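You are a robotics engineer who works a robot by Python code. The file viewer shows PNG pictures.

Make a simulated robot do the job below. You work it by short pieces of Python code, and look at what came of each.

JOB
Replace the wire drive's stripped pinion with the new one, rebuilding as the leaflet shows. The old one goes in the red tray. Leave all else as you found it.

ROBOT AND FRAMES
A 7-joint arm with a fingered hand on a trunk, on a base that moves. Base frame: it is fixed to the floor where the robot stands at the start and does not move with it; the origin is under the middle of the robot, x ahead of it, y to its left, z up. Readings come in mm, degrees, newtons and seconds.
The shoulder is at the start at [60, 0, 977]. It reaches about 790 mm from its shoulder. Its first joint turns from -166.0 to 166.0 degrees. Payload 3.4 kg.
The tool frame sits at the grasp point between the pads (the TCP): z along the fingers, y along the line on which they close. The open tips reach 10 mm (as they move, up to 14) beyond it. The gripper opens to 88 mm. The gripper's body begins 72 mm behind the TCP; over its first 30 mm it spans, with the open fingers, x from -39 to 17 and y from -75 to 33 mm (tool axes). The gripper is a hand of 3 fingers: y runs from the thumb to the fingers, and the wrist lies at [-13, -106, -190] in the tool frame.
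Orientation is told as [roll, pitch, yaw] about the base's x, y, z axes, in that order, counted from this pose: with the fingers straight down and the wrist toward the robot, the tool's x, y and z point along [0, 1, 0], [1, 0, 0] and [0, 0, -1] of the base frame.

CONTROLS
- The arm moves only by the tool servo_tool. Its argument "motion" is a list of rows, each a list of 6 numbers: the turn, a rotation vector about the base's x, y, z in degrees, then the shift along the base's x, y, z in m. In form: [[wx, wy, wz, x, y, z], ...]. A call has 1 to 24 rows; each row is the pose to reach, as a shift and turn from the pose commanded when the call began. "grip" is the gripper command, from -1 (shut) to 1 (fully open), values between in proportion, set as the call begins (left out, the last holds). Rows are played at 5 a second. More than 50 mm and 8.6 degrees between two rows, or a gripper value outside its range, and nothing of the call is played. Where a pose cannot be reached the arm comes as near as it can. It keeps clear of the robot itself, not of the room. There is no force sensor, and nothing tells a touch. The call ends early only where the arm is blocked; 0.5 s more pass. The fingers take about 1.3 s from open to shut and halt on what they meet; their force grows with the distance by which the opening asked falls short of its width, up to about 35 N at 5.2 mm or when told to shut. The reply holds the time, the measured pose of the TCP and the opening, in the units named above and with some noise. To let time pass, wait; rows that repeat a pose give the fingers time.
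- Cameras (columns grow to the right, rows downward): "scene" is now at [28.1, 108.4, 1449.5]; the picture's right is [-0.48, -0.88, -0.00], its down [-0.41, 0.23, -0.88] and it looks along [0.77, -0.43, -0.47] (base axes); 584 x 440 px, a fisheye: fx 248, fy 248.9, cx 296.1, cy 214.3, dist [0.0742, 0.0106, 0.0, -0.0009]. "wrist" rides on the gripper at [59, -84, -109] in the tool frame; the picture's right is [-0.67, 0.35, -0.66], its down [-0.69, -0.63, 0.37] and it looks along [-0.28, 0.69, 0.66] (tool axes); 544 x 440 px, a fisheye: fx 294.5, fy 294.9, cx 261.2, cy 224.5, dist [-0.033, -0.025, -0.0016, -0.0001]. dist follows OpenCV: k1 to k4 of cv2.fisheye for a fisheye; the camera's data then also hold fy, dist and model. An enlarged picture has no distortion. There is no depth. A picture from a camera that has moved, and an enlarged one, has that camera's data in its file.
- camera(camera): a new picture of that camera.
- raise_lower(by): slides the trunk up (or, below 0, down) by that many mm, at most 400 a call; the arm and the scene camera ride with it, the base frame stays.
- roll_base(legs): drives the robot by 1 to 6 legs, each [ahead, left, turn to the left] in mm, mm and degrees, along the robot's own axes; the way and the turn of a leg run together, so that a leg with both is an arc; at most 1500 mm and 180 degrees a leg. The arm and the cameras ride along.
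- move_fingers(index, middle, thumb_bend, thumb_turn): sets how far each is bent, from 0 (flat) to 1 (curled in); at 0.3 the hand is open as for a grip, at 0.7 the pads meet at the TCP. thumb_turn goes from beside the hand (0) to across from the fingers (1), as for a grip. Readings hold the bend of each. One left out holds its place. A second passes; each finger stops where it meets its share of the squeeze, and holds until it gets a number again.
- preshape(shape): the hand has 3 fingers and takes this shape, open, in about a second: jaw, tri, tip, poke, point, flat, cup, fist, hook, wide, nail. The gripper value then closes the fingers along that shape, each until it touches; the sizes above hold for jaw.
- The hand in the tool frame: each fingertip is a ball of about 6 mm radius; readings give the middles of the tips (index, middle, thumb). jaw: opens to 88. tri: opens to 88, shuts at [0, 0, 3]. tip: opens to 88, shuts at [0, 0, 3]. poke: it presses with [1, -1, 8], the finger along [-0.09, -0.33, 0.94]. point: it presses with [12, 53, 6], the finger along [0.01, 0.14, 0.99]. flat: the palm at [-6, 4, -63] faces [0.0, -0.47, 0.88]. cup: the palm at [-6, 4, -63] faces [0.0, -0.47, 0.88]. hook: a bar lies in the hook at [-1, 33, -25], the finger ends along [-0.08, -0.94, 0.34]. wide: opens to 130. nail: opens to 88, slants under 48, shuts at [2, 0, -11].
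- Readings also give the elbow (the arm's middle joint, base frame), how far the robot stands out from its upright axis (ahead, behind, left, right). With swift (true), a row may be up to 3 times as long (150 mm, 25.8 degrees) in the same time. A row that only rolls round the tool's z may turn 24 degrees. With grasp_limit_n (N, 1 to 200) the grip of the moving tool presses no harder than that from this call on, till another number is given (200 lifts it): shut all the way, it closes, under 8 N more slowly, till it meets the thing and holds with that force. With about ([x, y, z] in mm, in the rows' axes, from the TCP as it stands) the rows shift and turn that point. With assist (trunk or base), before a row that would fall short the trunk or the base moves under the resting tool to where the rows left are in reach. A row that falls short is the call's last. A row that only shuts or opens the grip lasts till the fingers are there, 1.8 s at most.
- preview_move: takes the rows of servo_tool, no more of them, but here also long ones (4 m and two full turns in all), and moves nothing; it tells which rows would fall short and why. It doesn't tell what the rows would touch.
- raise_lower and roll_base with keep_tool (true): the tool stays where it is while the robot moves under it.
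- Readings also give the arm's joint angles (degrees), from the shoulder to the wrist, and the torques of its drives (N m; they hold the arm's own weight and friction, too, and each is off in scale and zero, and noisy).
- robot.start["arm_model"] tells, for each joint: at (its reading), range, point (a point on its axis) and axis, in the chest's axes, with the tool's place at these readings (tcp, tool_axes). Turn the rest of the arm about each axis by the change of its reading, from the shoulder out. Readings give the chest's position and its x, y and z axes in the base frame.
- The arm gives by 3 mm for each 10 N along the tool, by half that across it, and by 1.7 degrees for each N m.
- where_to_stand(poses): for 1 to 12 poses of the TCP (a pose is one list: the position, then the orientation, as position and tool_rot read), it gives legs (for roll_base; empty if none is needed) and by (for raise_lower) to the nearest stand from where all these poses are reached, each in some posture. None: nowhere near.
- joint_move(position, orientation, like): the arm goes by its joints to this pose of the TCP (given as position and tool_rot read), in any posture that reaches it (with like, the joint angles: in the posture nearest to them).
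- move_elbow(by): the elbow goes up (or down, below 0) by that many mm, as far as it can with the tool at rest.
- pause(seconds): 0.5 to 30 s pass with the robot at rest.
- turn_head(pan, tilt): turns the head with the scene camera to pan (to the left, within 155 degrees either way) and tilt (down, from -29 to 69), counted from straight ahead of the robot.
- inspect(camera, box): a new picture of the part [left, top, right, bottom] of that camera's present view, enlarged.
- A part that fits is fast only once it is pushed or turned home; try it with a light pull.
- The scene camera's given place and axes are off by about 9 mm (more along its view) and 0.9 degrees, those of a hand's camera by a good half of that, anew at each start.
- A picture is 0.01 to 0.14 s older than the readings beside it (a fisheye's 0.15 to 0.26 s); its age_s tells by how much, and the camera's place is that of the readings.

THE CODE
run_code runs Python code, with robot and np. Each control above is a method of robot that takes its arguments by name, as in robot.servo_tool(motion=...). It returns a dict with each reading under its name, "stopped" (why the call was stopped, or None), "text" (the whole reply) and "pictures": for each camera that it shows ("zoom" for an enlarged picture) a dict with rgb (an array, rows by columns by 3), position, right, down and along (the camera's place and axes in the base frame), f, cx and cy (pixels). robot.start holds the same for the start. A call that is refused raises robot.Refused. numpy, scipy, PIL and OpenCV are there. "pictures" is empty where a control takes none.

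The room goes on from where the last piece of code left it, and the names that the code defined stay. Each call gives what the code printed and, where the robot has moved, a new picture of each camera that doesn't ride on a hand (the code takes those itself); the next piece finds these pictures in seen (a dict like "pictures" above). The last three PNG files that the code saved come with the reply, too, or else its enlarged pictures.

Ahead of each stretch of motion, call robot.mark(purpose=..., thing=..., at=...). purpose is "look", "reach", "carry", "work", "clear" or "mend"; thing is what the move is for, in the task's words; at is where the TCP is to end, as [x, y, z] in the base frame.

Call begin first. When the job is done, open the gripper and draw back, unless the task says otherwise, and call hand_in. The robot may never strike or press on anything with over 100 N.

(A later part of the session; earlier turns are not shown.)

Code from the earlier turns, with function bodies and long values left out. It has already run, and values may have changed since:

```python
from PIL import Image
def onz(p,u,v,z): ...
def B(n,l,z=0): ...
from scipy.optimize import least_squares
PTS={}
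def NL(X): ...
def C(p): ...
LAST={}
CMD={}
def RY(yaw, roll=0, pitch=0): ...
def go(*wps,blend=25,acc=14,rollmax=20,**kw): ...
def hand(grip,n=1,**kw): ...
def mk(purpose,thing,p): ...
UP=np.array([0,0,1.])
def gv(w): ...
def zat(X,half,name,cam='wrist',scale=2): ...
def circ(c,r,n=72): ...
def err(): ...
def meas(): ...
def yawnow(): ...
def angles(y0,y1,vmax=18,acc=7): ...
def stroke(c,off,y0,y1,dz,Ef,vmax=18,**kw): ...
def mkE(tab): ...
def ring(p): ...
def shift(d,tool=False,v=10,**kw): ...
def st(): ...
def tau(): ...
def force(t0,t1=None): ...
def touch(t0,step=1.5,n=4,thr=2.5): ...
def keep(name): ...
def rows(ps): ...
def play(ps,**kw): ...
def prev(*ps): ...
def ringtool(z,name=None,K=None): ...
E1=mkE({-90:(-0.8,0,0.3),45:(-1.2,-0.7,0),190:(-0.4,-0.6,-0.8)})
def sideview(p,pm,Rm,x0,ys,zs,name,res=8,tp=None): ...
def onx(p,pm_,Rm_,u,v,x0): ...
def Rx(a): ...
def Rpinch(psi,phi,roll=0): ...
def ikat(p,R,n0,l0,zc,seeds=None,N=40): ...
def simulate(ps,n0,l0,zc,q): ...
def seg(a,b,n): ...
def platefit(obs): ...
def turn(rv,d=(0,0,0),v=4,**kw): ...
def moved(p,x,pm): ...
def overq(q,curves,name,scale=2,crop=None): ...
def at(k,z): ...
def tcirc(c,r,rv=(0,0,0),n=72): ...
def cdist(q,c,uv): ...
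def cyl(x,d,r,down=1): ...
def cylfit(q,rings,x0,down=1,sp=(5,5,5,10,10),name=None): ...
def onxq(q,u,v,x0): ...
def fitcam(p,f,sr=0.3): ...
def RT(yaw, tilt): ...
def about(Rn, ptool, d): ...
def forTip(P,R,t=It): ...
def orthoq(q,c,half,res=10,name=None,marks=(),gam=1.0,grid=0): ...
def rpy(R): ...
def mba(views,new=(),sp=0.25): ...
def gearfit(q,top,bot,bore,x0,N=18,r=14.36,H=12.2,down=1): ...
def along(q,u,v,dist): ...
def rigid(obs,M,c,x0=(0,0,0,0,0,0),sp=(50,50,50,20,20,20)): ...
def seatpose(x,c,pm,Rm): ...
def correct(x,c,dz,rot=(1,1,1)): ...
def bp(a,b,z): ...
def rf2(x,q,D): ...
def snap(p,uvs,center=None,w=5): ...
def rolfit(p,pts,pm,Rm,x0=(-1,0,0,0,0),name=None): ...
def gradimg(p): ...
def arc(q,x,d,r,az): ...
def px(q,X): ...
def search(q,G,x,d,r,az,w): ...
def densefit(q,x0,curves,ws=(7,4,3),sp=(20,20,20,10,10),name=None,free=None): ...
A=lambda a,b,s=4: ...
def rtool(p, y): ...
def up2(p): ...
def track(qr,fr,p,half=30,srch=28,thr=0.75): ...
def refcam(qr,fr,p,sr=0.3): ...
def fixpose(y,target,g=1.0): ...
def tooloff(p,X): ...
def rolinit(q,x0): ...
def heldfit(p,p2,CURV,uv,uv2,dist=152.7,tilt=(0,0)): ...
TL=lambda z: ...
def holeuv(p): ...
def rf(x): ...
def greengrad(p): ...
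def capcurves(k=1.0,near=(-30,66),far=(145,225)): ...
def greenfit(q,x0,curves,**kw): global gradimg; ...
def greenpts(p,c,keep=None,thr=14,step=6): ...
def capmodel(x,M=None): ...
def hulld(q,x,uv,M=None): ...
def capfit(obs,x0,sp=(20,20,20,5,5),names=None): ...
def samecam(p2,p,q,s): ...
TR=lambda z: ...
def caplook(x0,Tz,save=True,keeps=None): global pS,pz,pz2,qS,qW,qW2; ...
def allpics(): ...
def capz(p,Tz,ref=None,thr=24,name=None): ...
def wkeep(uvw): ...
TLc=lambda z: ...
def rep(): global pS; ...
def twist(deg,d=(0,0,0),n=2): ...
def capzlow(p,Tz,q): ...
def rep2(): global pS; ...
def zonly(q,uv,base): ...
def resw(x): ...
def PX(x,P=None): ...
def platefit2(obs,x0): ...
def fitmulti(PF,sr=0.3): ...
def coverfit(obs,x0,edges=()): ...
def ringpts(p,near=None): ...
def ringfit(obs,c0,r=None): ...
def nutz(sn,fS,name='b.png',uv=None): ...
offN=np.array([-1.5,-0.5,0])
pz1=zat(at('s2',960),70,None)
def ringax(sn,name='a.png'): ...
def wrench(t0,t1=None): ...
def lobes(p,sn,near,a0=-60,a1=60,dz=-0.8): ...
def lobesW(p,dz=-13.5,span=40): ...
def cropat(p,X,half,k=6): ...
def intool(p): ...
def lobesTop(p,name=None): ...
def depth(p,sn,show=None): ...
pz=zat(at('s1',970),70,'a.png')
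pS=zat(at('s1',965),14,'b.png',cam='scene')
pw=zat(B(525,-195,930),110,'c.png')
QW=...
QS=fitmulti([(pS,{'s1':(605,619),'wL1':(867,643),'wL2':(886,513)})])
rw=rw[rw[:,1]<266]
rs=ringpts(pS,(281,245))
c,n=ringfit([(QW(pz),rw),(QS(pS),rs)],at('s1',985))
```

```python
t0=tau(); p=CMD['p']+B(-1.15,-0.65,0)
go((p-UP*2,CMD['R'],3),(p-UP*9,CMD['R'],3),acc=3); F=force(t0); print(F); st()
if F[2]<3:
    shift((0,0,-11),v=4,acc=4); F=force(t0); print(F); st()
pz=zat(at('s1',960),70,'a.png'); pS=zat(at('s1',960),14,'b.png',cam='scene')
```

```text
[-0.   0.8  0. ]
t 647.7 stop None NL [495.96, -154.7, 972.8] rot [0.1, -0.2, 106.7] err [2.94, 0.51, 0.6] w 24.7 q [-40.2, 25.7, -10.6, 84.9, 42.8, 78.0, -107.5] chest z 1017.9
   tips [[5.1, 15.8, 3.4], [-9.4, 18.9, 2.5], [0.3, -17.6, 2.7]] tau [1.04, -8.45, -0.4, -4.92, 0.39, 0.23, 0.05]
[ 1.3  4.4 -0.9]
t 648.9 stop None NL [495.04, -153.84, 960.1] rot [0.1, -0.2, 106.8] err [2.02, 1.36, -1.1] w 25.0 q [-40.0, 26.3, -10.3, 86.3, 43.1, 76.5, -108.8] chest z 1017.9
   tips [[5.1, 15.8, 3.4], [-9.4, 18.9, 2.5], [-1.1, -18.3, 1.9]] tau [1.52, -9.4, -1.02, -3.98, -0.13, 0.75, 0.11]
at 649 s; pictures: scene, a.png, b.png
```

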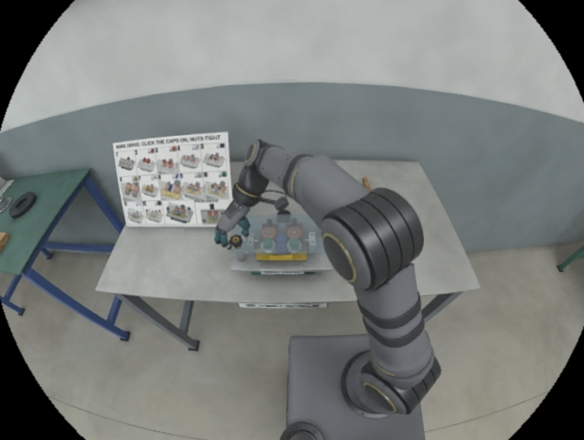

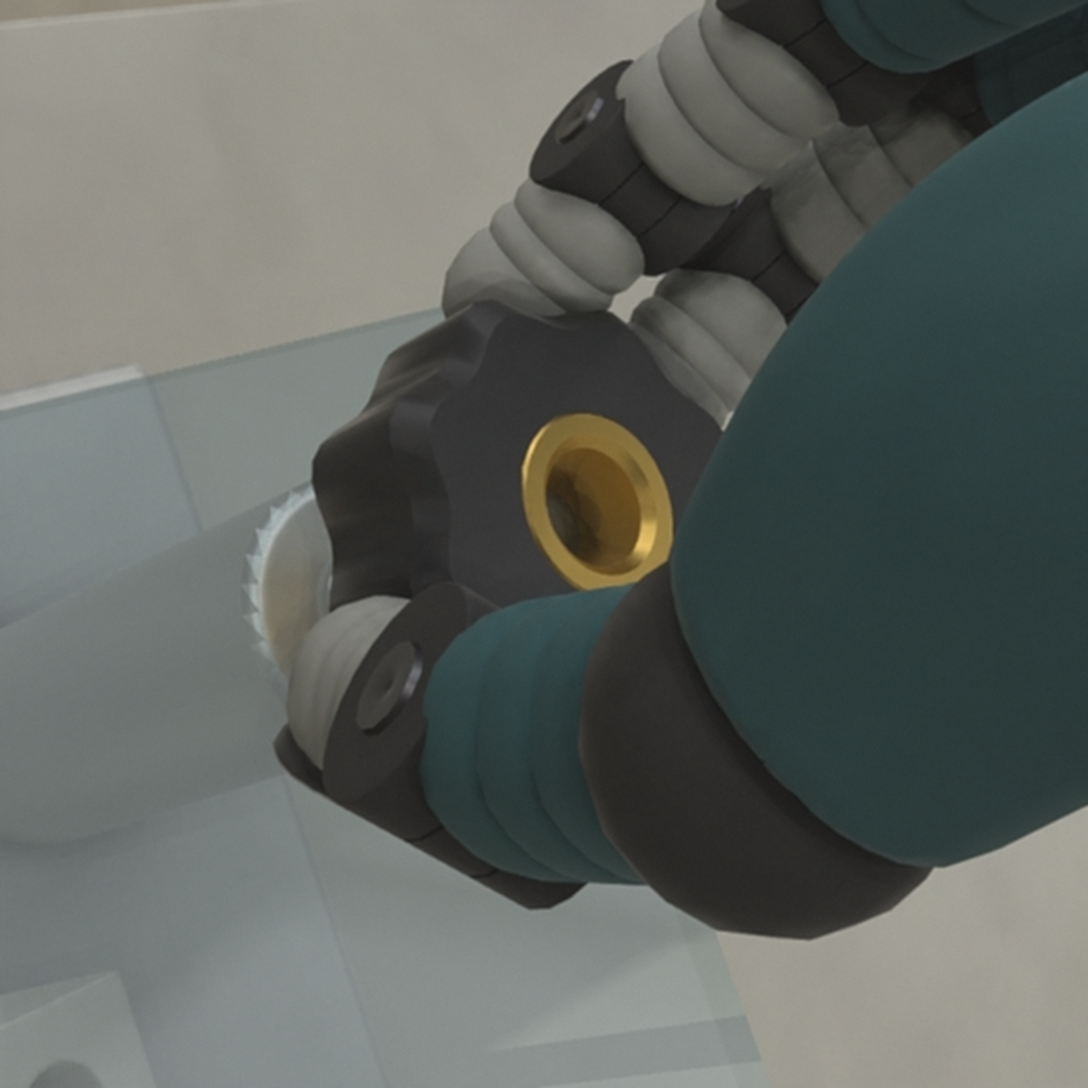

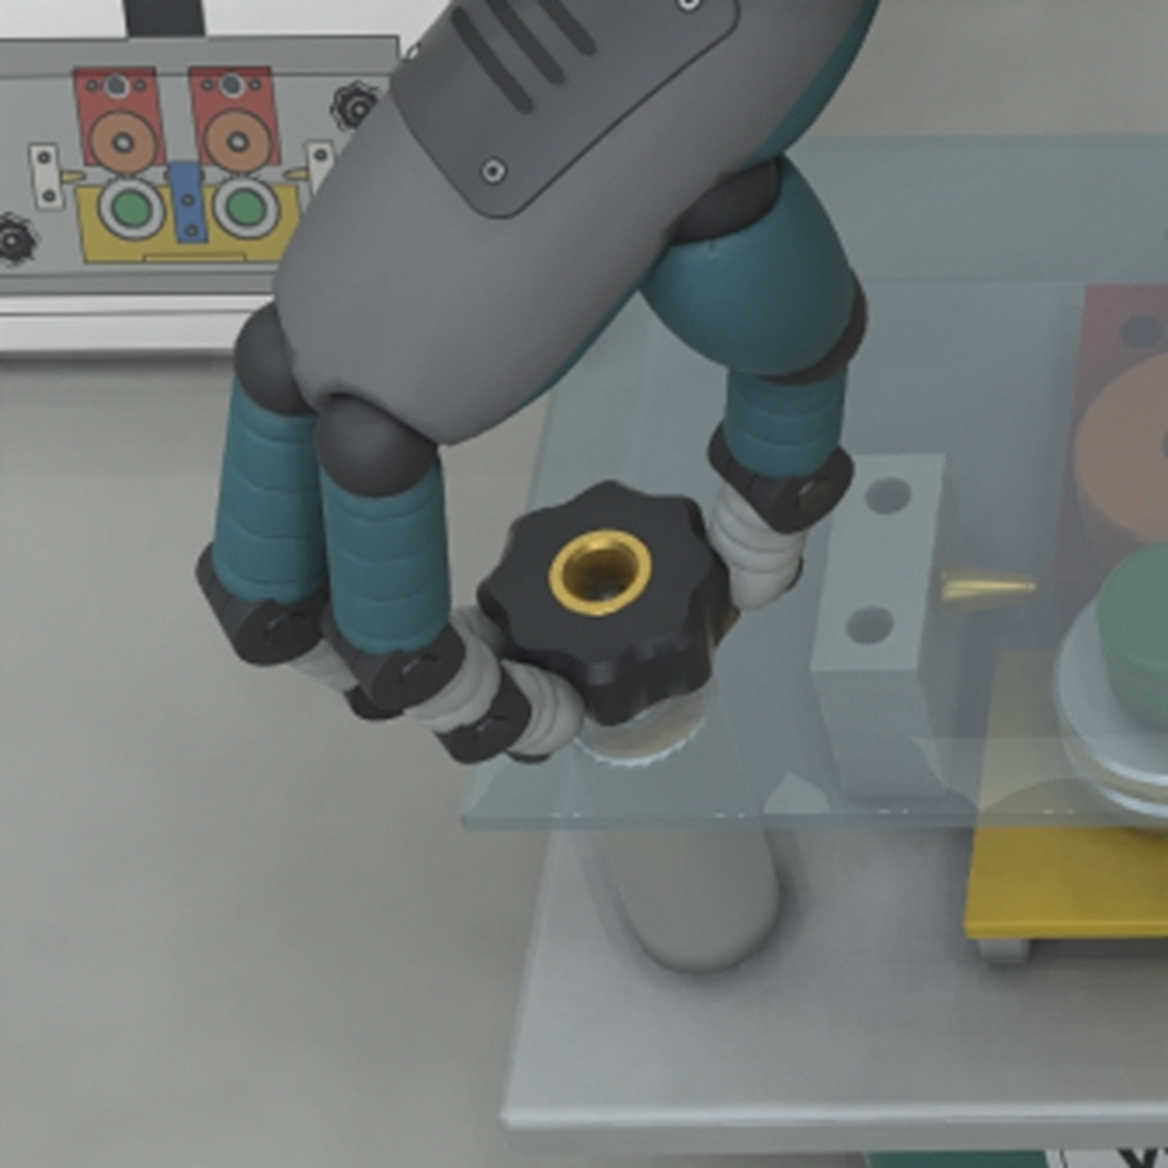

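```python
shift((0.4,1.1,-1.3),v=2,acc=3); print(force(t0))
touch(t0,step=1.0,n=2,thr=1.5); st()
pS=zat(at('s1',960),14,'b.png',cam='scene'); pz=zat(at('s1',962),55,None); print(depth(pz,'s1'))
print([NL(E1(y)).round(2).tolist() for y in(-90,0,45,125,180)], NL(at('s1',CMD['p'][2])-RY(125)@offN-CMD['p']))
```

```text
[1.1 2.5 1.4]
   z 959.9 NL [ 494.2 -154.8] err [ 0.8 -0.7  1. ] F [-0.7  1.7  3.7] 25.1
t 650.0 stop None NL [494.19, -154.76, 959.9] rot [0.1, -0.2, 106.8] err [0.77, -0.65, 1.0] w 25.1 q [-40.0, 26.6, -10.2, 86.0, 43.2, 76.5, -108.8] chest z 1018.0
   tips [[5.1, 15.8, 3.4], [-9.4, 18.9, 2.5], [0.1, -18.5, 2.6]] tau [1.11, -7.09, -1.07, -3.86, -0.21, -0.05, 0.05]
depth 2.05  r 2.97 ring r 6.95 view 43 px/mm 8.8 rms 6.87
[[-0.8, 0.0, 0.3], [-1.07, -0.47, 0.1], [-1.2, -0.7, 0.0], [-0.76, -0.64, -0.44], [-0.46, -0.61, -0.74]] [3.2 3.7 0. ]
at 650 s; pictures: scene, b.png
```

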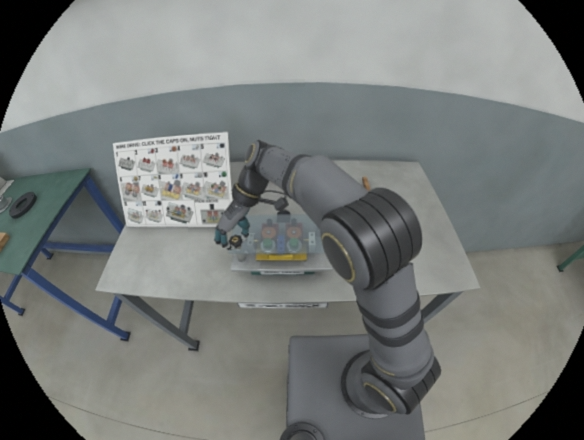

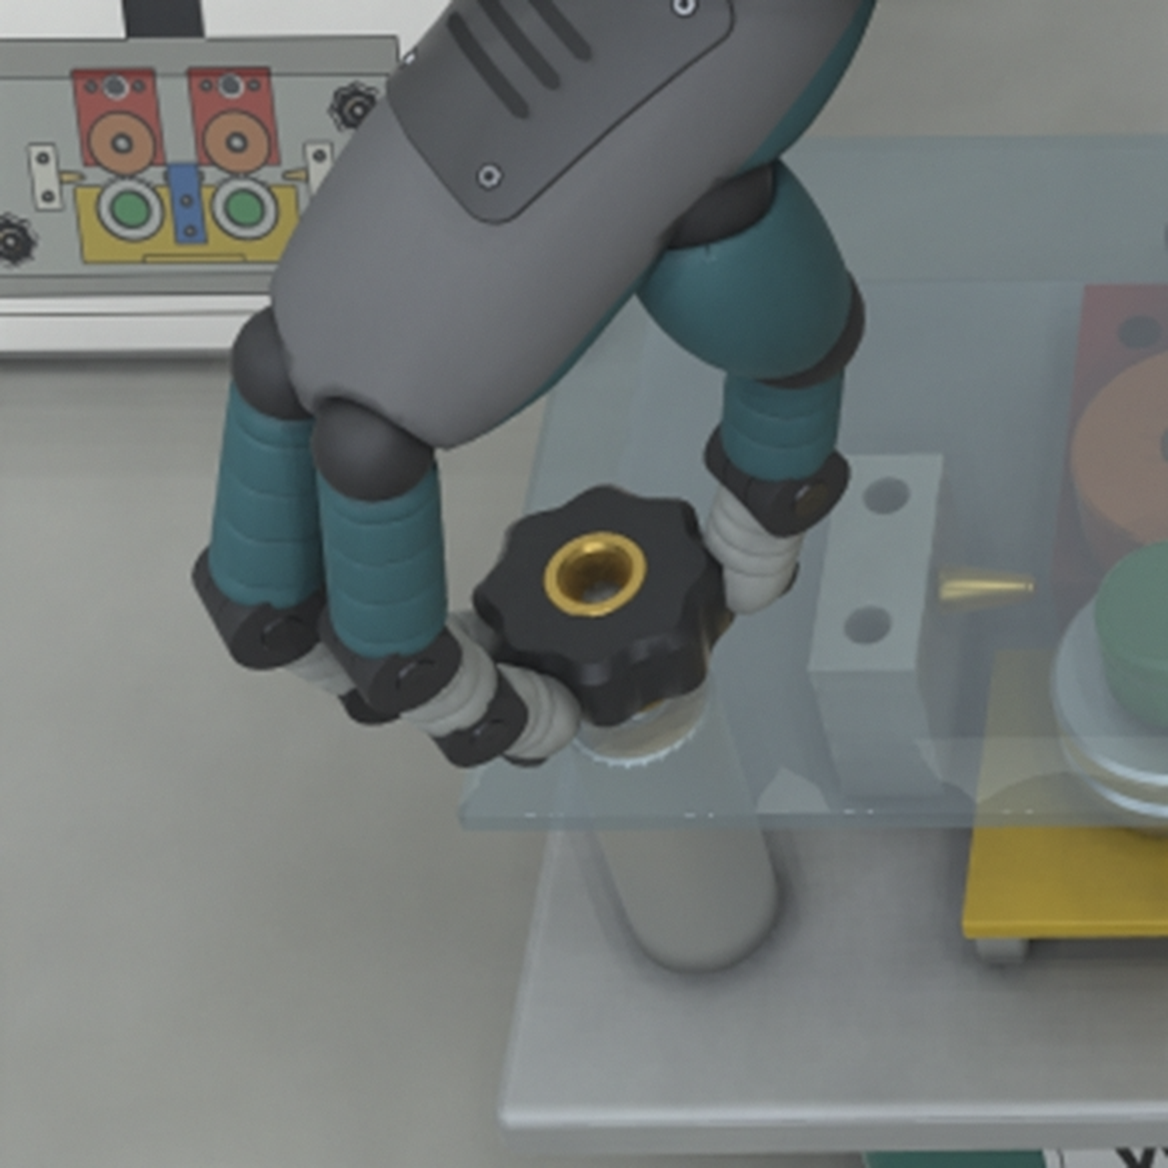

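```python
def ringtool2(p,zguess,cut=True):
    q=C(p); u,v,a,b=ring(p); rw=ringpts(p,(u,v)); th=np.linspace(0,2*np.pi,721); X0=onz(q,u,v,zguess)
    cir=np.c_[np.cos(th),np.sin(th),0*th]
    s=least_squares(lambda x:cdist(q,X0+x+6.85*cir,rw*2+.5),[0,0,0],loss='cauchy',f_scale=0.5); X=X0+s.x
    d=(X-q['position']); d/=np.linalg.norm(d); o=tooloff(p,X); dt=meas()[1].T@d
    return o.round(2).tolist(),'at z=-5.5:',(o+dt*(-5.5-o[2])/dt[2]).round(2).tolist(),NL(X).round(1).tolist()
for i in range(1):
    pz=zat(at('s1',962),55,'a.png'); print(ringtool2(pz,964.9))
print(NL(CMD['p']),NL(np.array(pz['position'])-meas()[1]@np.array([59,-84,-109.])))
print(ringtool2(pz1,965))
```

```text
([-4.55, 0.22, -5.6], 'at z=-5.5:', [-4.6, 0.29, -5.5], [498.1, -150.7, 964.9])
[ 493.4 -154.1  958.9] [ 494.5 -153.5  959.3]
([2.67, 2.04, -4.57], 'at z=-5.5:', [3.1, 1.28, -5.5], [580.6, -365.0, 964.5])
at 650 s; pictures: a.png
```

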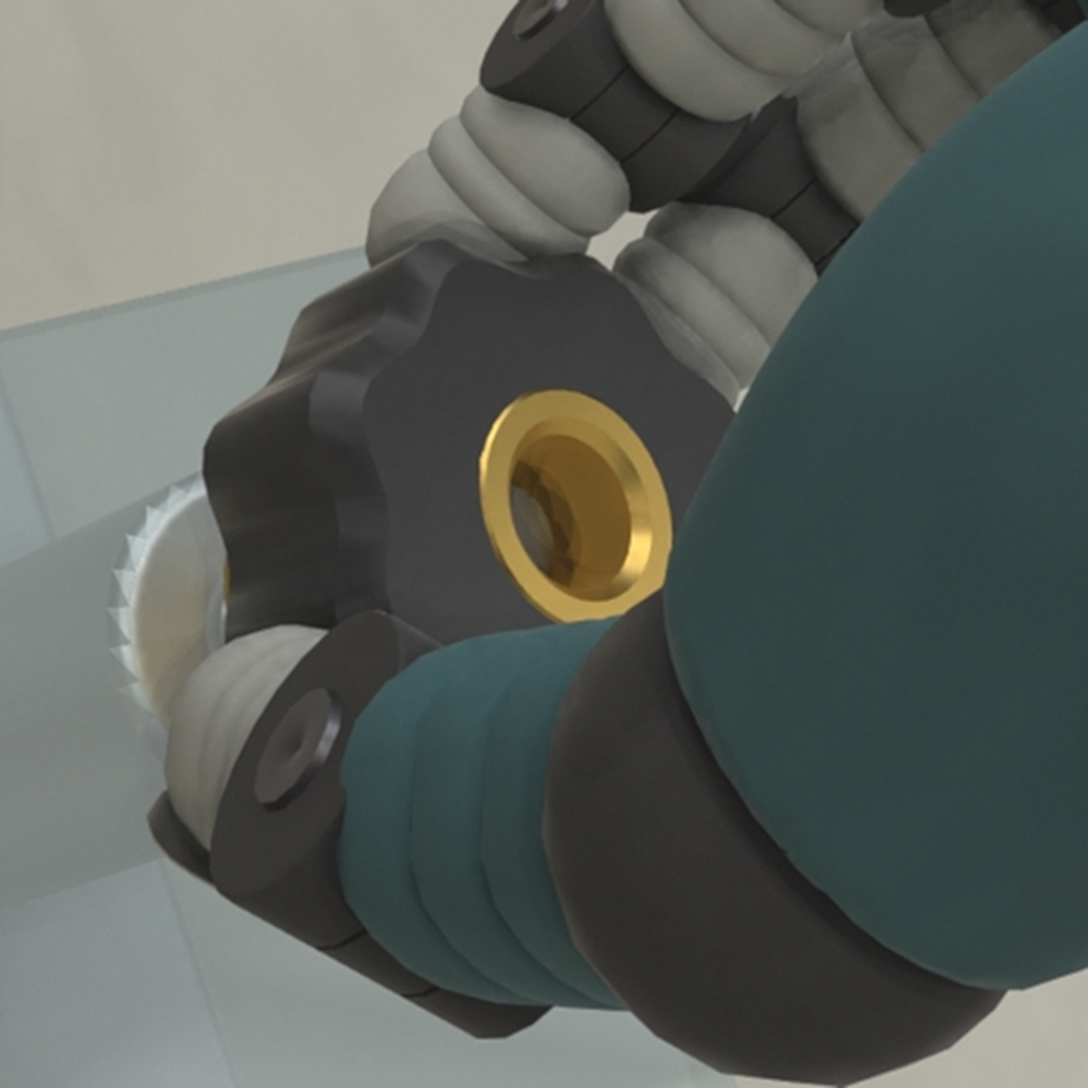

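```python
off1=np.array([-4.5,0.3,0]); c1=at('s1',CMD['p'][2]); e=NL(c1-RY(125)@off1-CMD['p']); print(e)
E1n=mkE({180:(1.2,1.1,0),125:e,45:(0.5,0.7,0),-90:(0.4,0.6,0)})
prev(*[(c1-RY(y)@off1,RY(y)) for y in (125,60,0,-60,-90,0,90,150,180)])
mk('work','left nut',c1)
stroke(c1,off1,125,-90,-0.75,E1n,vmax=16); st(); t1=tau()
hand(gv(44)); print('force was',force(tau(),t1),NL(err()))
pz=zat(at('s1',962),55,'c.png'); print(ringtool2(pz,964.1))
```

```text
[1.2 1.3 0. ]
every row is in reach
t 653.9 stop None NL [503.97, -150.26, 959.4] rot [0.2, 0.1, -108.2] err [1.77, 0.01, 1.25] w 24.8 q [-71.3, 48.8, -32.7, 55.8, -2.6, 106.6, 131.9] chest z 1016.9
   tips [[5.1, 15.8, 3.4], [-9.3, 19.2, 2.9], [0.1, -18.5, 2.6]] tau [-0.76, -9.4, -0.99, -2.67, 0.56, 0.69, -0.01]
force was [3.9 0.7 4.4] [0.5 1.  0.1]
([-3.46, -0.12, -6.68], 'at z=-5.5:', [-4.07, 0.83, -5.5], [497.5, -150.1, 963.7])
at 655 s; pictures: scene, c.png
```

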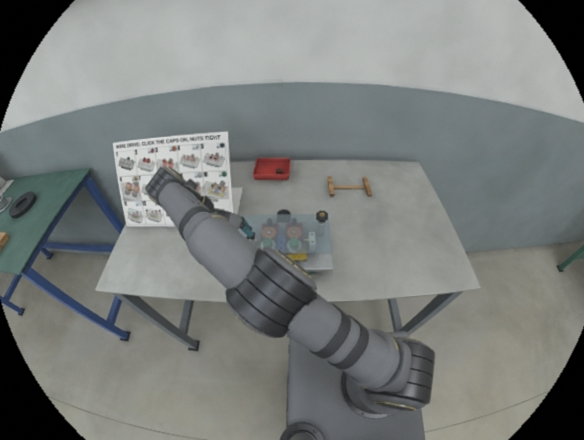

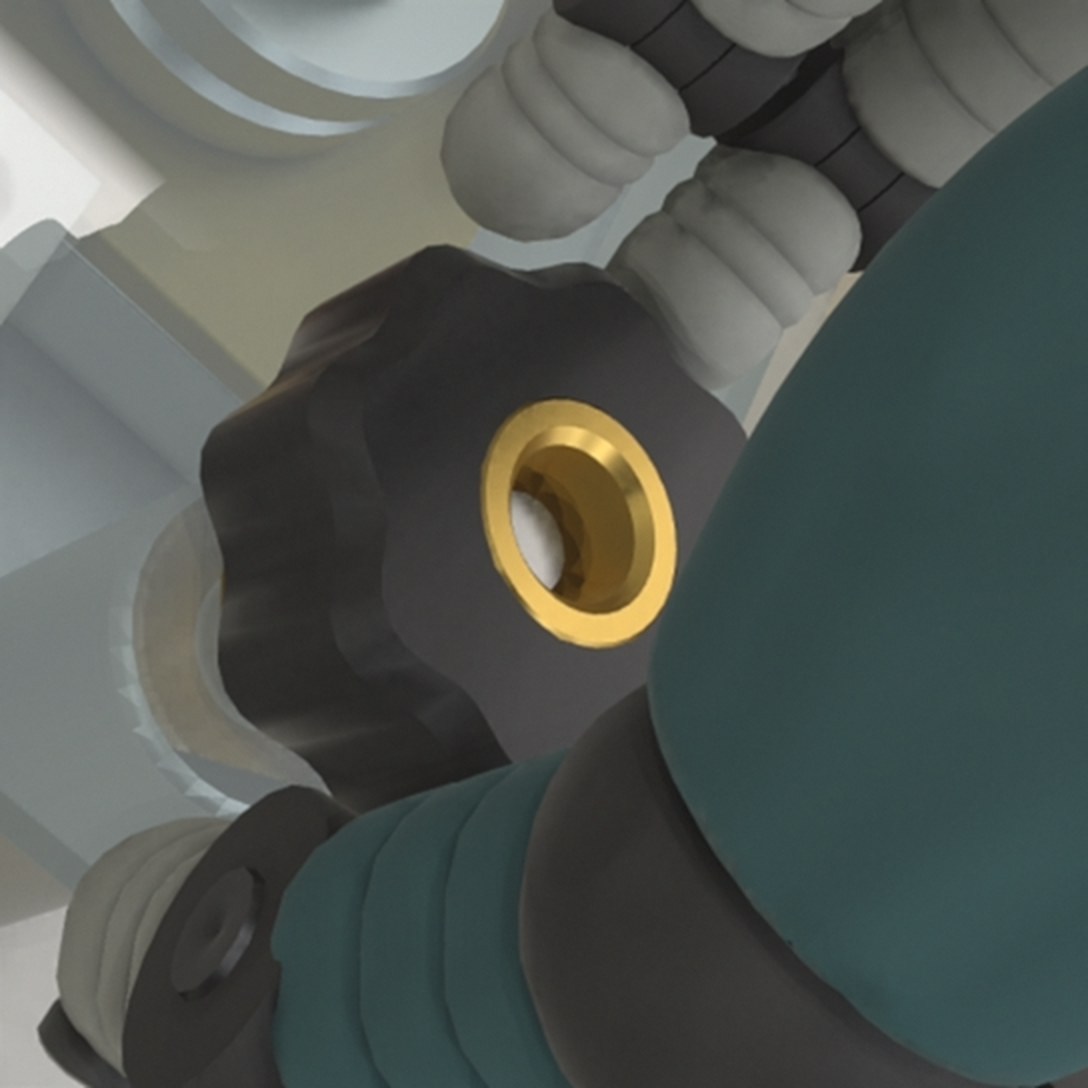

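```python
zc=959.3; ps=[]
for y in angles(-90,180,22):
    f=(y+90)/270; o=off1*(1-f)+offN*f; ps.append((at('s1',zc)-RY(y)@o-E1n(y),RY(y)))
play(ps); st(); tfree=tau()
pz=zat(at('s1',962),55,'a.png'); print(ringtool2(pz,964.1)); pS=zat(at('s1',960),14,'b.png',cam='scene')
```

```text
t 659.0 stop None NL [496.5, -152.52, 958.9] rot [0.3, 0.2, 161.8] err [0.1, 0.05, -0.4] w 43.8 q [-39.6, 48.6, -1.6, 50.4, 24.2, 110.1, -139.8] chest z 1017.6
   tips [[6.0, 28.0, 2.5], [-9.2, 28.5, 3.0], [0.0, -27.9, 2.0]] tau [0.2, -11.7, 0.34, -4.38, 0.17, 0.31, 0.04]
([-2.35, 0.22, -3.36], 'at z=-5.5:', [-1.28, -1.48, -5.5], [496.5, -149.8, 962.1])
at 659 s; pictures: scene, a.png, b.png
```

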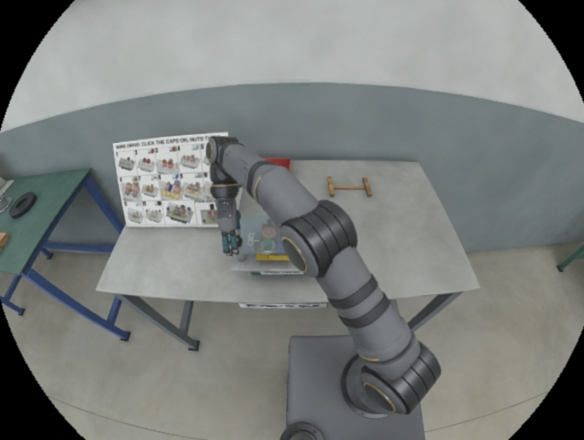

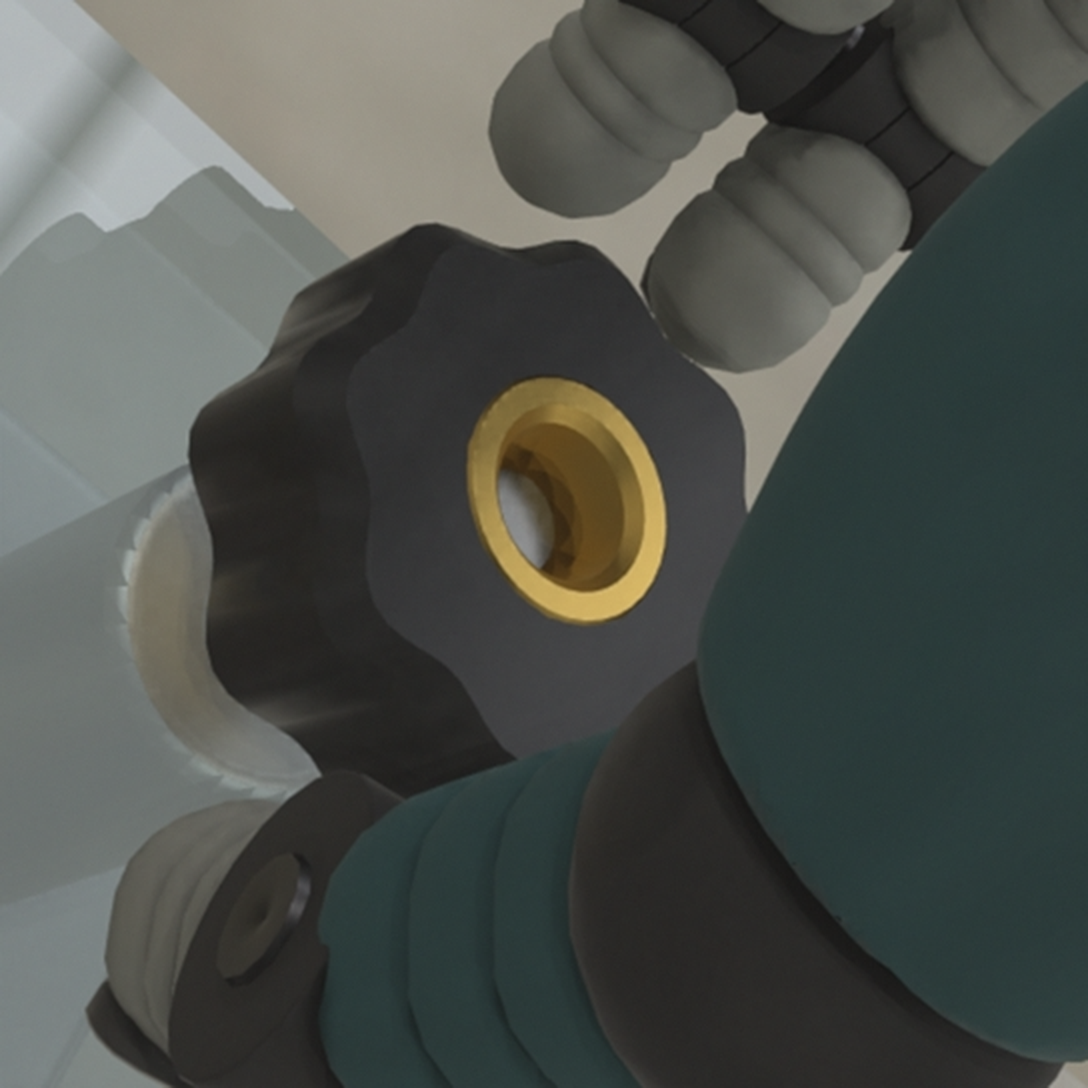

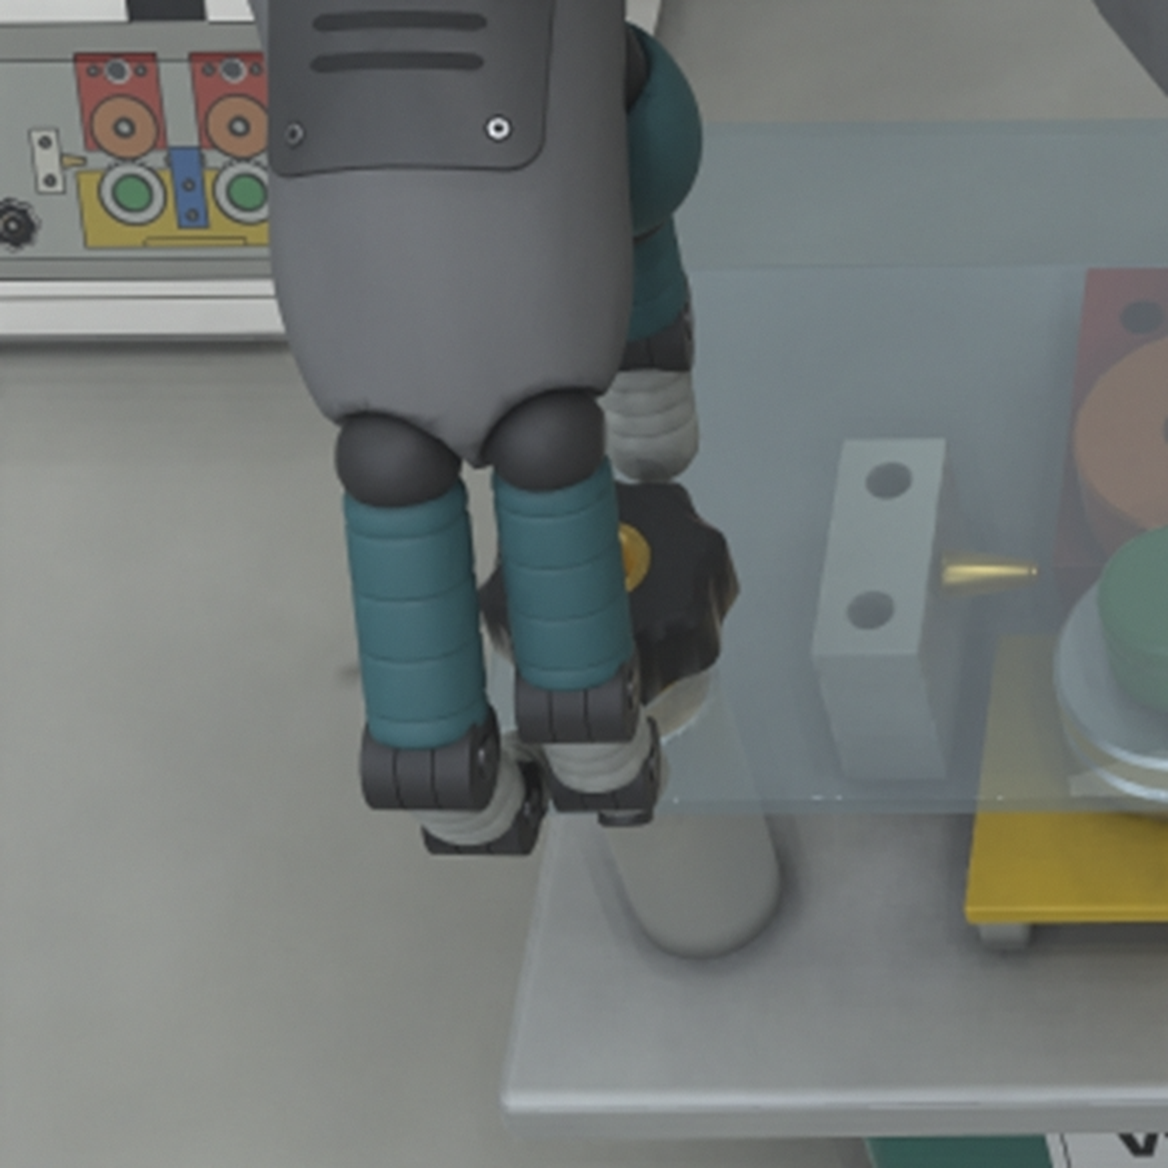

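```python
E1n=mkE({180:(1.0,1.1,0),125:(1.2,1.2,0),45:(0.5,0.7,0),-90:(0.1,0.6,0)})
for i in range(3):
    hand(gv(22),grasp_limit_n=14); print('grip',LAST['width'],LAST['fingertips'],force(tfree))
    stroke(at('s1',zc),offN,180,-90,-0.94,E1n,vmax=17); zc-=0.94; st(); t1=tau()
    tp=np.array(LAST['fingertips'])
    hand(gv(44)); F=force(tau(),t1); print('force was',F)
    if abs(tp[2,0])>3 or np.linalg.norm(F)>14: break
    stroke(at('s1',zc),offN,-90,180 if i<2 else 135,0,E1n,vmax=22); tfree=tau()
print(i,zc); st()
pz=zat(at('s1',962),55,'a.png'); print(ringtool2(pz,961.3),depth(pz,'s1')); pS0=zat(at('s1',960),14,'b.png',cam='scene')
```

```text
grip 26.1 [[4.7, 17.9, 2.6], [-10.5, 18.2, 2.0], [-0.4, -20.9, 1.8]] [ 2.5 -1.  -0.8]
t 665.1 stop None NL [500.65, -148.51, 958.5] rot [0.3, -0.1, -108.1] err [1.15, 2.56, 0.14] w 25.9 q [-71.9, 48.4, -32.7, 56.9, -3.0, 106.1, 132.3] chest z 1017.0
   tips [[6.0, 17.0, 2.8], [-8.1, 18.5, 3.7], [1.1, -19.7, 2.3]] tau [1.15, -10.37, -2.68, -3.99, -0.53, 1.06, 0.12]
force was [ 1.6  3.1 -1. ]
grip 26.6 [[4.4, 16.8, 3.0], [-9.2, 17.4, 1.6], [0.0, -20.2, 1.6]] [ 0.4 -1.1 -1.3]
t 676.2 stop None NL [501.69, -149.43, 957.7] rot [0.3, 0.1, -108.4] err [2.19, 1.64, 0.28] w 25.4 q [-72.8, 48.5, -34.5, 57.5, -1.7, 105.7, 132.1] chest z 1016.0
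   tips [[4.4, 16.8, 3.0], [-9.1, 19.0, 3.0], [0.6, -19.0, 2.1]] tau [0.3, -10.72, -1.87, -4.08, -0.06, 1.31, 0.05]
force was [ 4.   2.  -1.2]
grip 24.7 [[5.6, 17.2, 3.3], [-10.4, 17.4, 2.6], [-0.2, -20.4, 1.9]] [ 0.4 -1.2 -0.2]
t 687.0 stop None NL [501.25, -150.31, 956.5] rot [0.2, -0.1, -108.2] err [1.75, 0.75, 0.02] w 24.4 q [-74.0, 49.6, -37.4, 57.1, 0.3, 105.9, 130.6] chest z 1015.4
   tips [[5.6, 15.8, 2.4], [-10.4, 17.4, 2.6], [0.2, -19.0, 2.2]] tau [-1.16, -10.77, -1.3, -5.07, 0.55, 0.6, 0.01]
force was [ 3.5 -2.8 -0.9]
2 956.4799999999998
t 691.8 stop None NL [495.49, -152.64, 956.1] rot [0.0, -0.1, 116.9] err [-0.03, -0.78, -0.38] w 43.7 q [-38.5, 31.3, -7.7, 79.4, 40.2, 82.6, -114.3] chest z 1015.8
   tips [[5.1, 27.9, 4.4], [-8.5, 27.4, 3.7], [-0.4, -28.1, 1.6]] tau [0.76, -9.02, 0.08, -4.98, 0.37, 0.31, 0.04]
([-1.48, -1.87, -6.83], 'at z=-5.5:', [-2.16, -0.81, -5.5], [498.3, -152.0, 962.4]) depth 2.05  r 2.91 ring r 6.92 view 44 px/mm 9.1 rms 0.67
at 692 s; pictures: scene, a.png, b.png
```

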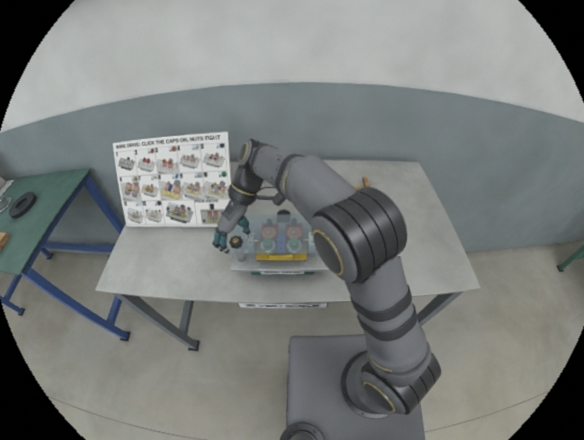

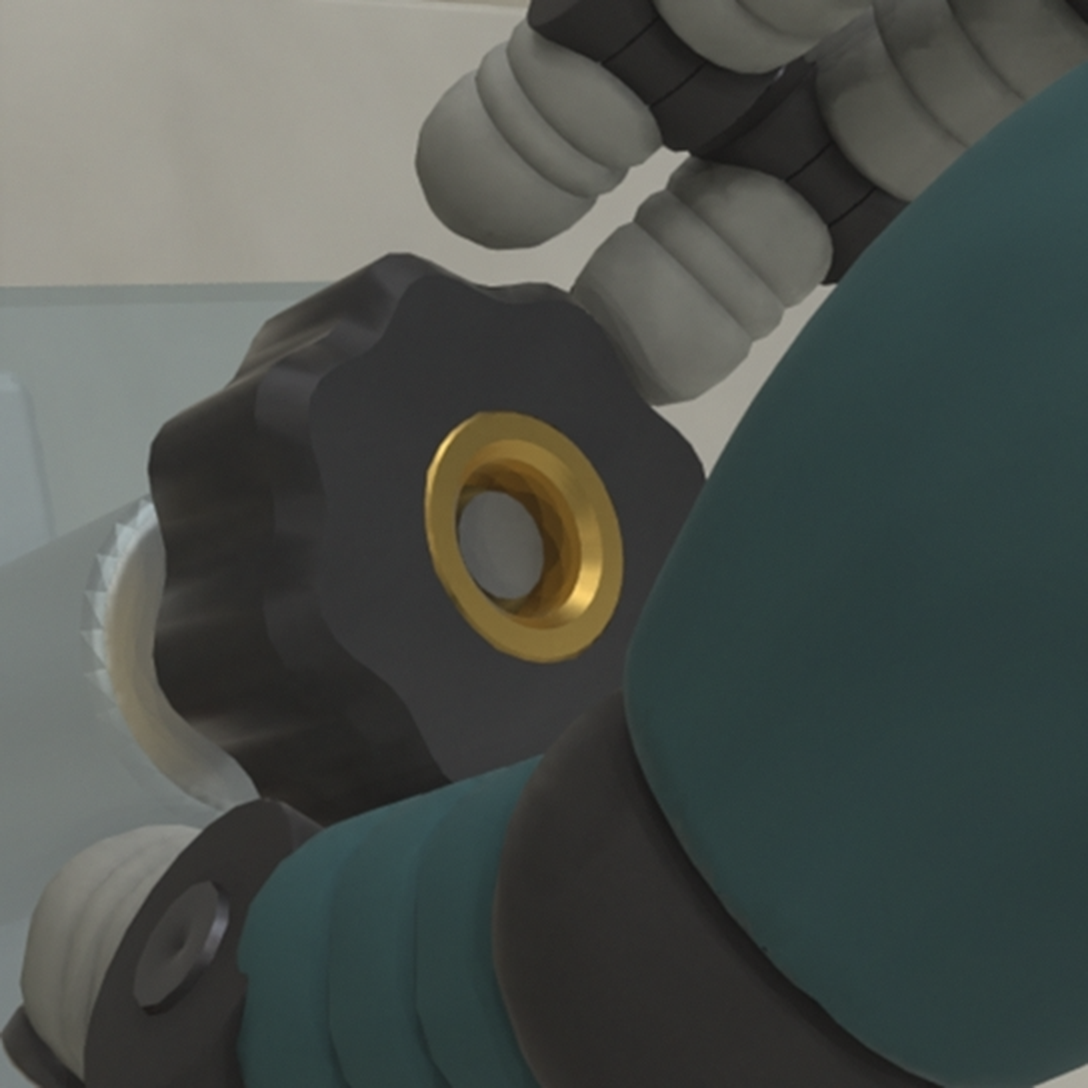

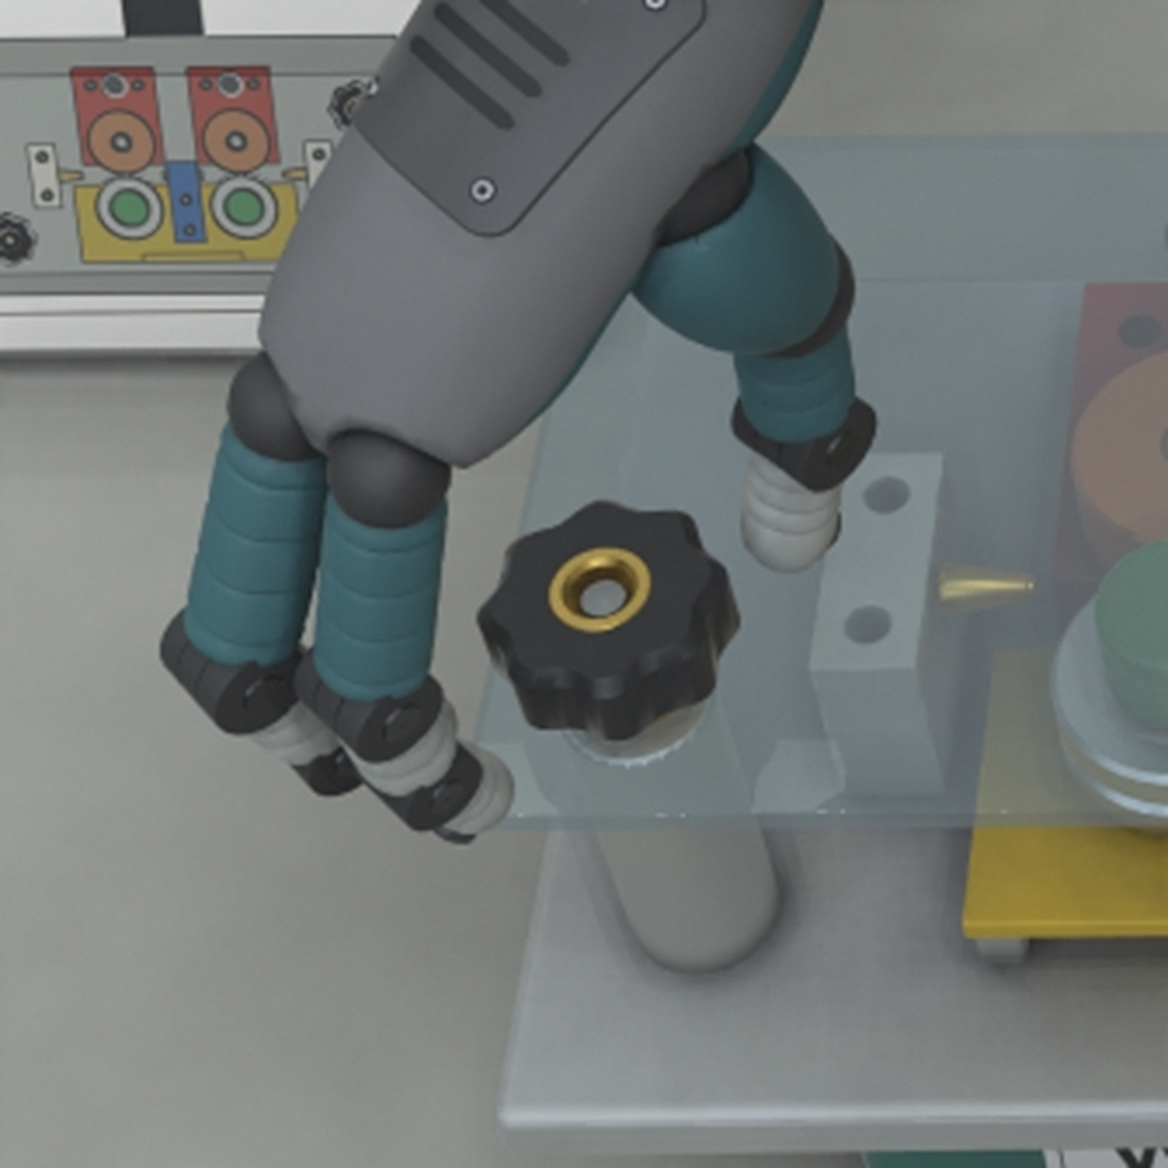

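```python
zc=956.8
hand(gv(18),grasp_limit_n=28); print('grip',LAST['width'],LAST['fingertips'],wrench(tfree))
pA=zat(at('s1',962),55,None)
stroke(at('s1',zc),offN,135,50,-0.25,E1n,vmax=10); zc-=0.25; st(); t1=tau()
pB0=zat(at('s1',962),55,'a.png'); print(ringtool2(pB0,961.3),depth(pB0,'s1'))
im=Image.new('RGB',(800,400))
for i,p in enumerate((pA,pB0)): im.paste(lobesTop(p),(400*i,0))
im.save('b.png')
```

```text
grip 23.2 [[6.2, 16.2, 2.0], [-9.5, 17.6, 2.5], [1.4, -16.2, 2.4]] ([1.5, -3.1, -1.1], 0.065)
t 695.8 stop None NL [495.18, -148.85, 955.1] rot [-0.1, -0.3, 31.9] err [-1.55, 0.51, -1.45] w 23.1 q [-58.1, 4.7, -15.7, 116.2, 15.8, 23.0, -20.4] chest z 1018.0
   tips [[4.0, 15.9, 2.9], [-8.9, 19.1, 3.4], [1.4, -16.2, 2.4]] tau [2.8, -5.99, -2.7, -6.74, -0.47, -1.52, 0.0]
([-2.39, -0.06, -6.83], 'at z=-5.5:', [-3.08, 1.03, -5.5], [497.2, -149.4, 961.9]) depth 1.82  r 2.94 ring r 6.89 view 44 px/mm 9.1 rms 0.34
at 696 s; pictures: scene, a.png, b.png
```

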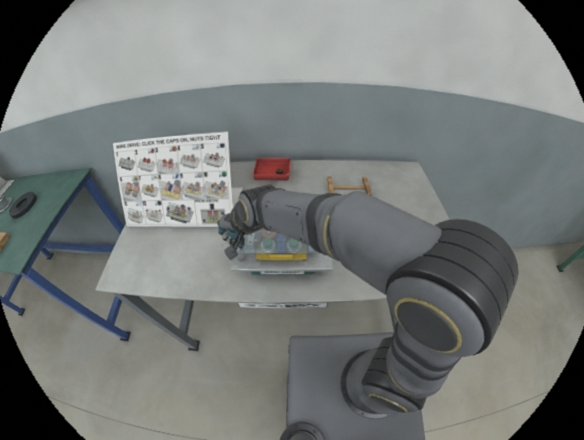

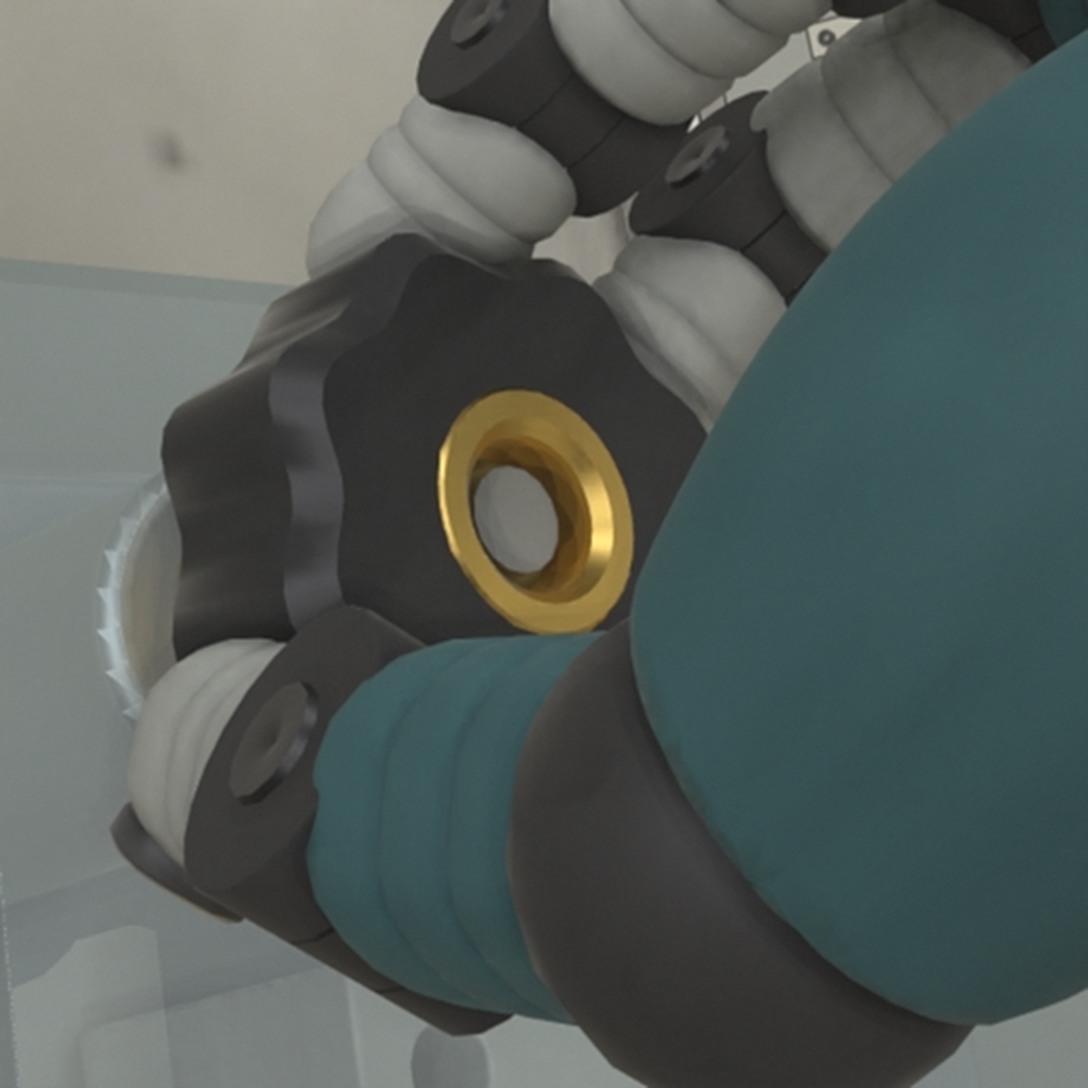

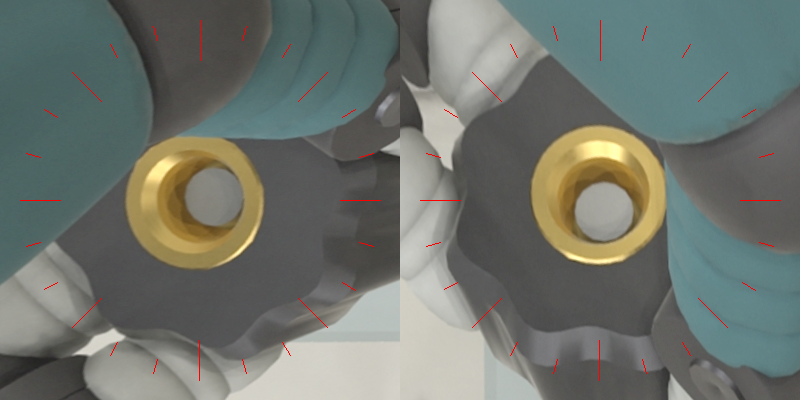

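```python
stroke(at('s1',zc),offN,50,0,-0.12,E1n,vmax=8); zc-=0.12; st(); t1=tau()
pB1=zat(at('s1',962),55,'a.png'); print(ringtool2(pB1,961.3),depth(pB1,'s1'))
im=Image.new('RGB',(800,400))
for i,p in enumerate((pB0,pB1)): im.paste(lobesTop(p),(400*i,0))
im.save('b.png')
```

```text
t 697.9 stop None NL [496.93, -142.68, 956.0] rot [0.4, -0.3, -17.3] err [-1.3, 6.45, -0.43] w 21.9 q [-85.0, 12.0, -30.8, 108.9, -35.3, 42.9, 77.1] chest z 1017.6
   tips [[5.1, 13.8, 1.8], [-8.0, 20.7, 2.8], [-6.2, -16.6, 0.8]] tau [4.03, -6.78, -5.45, -3.31, -1.26, 2.21, 0.13]
([-5.82, -0.06, -6.77], 'at z=-5.5:', [-6.52, 0.97, -5.5], [497.4, -148.3, 962.2]) depth 1.73  r 2.93 ring r 6.91 view 45 px/mm 9.0 rms 0.38
at 698 s; pictures: scene, a.png, b.png
```

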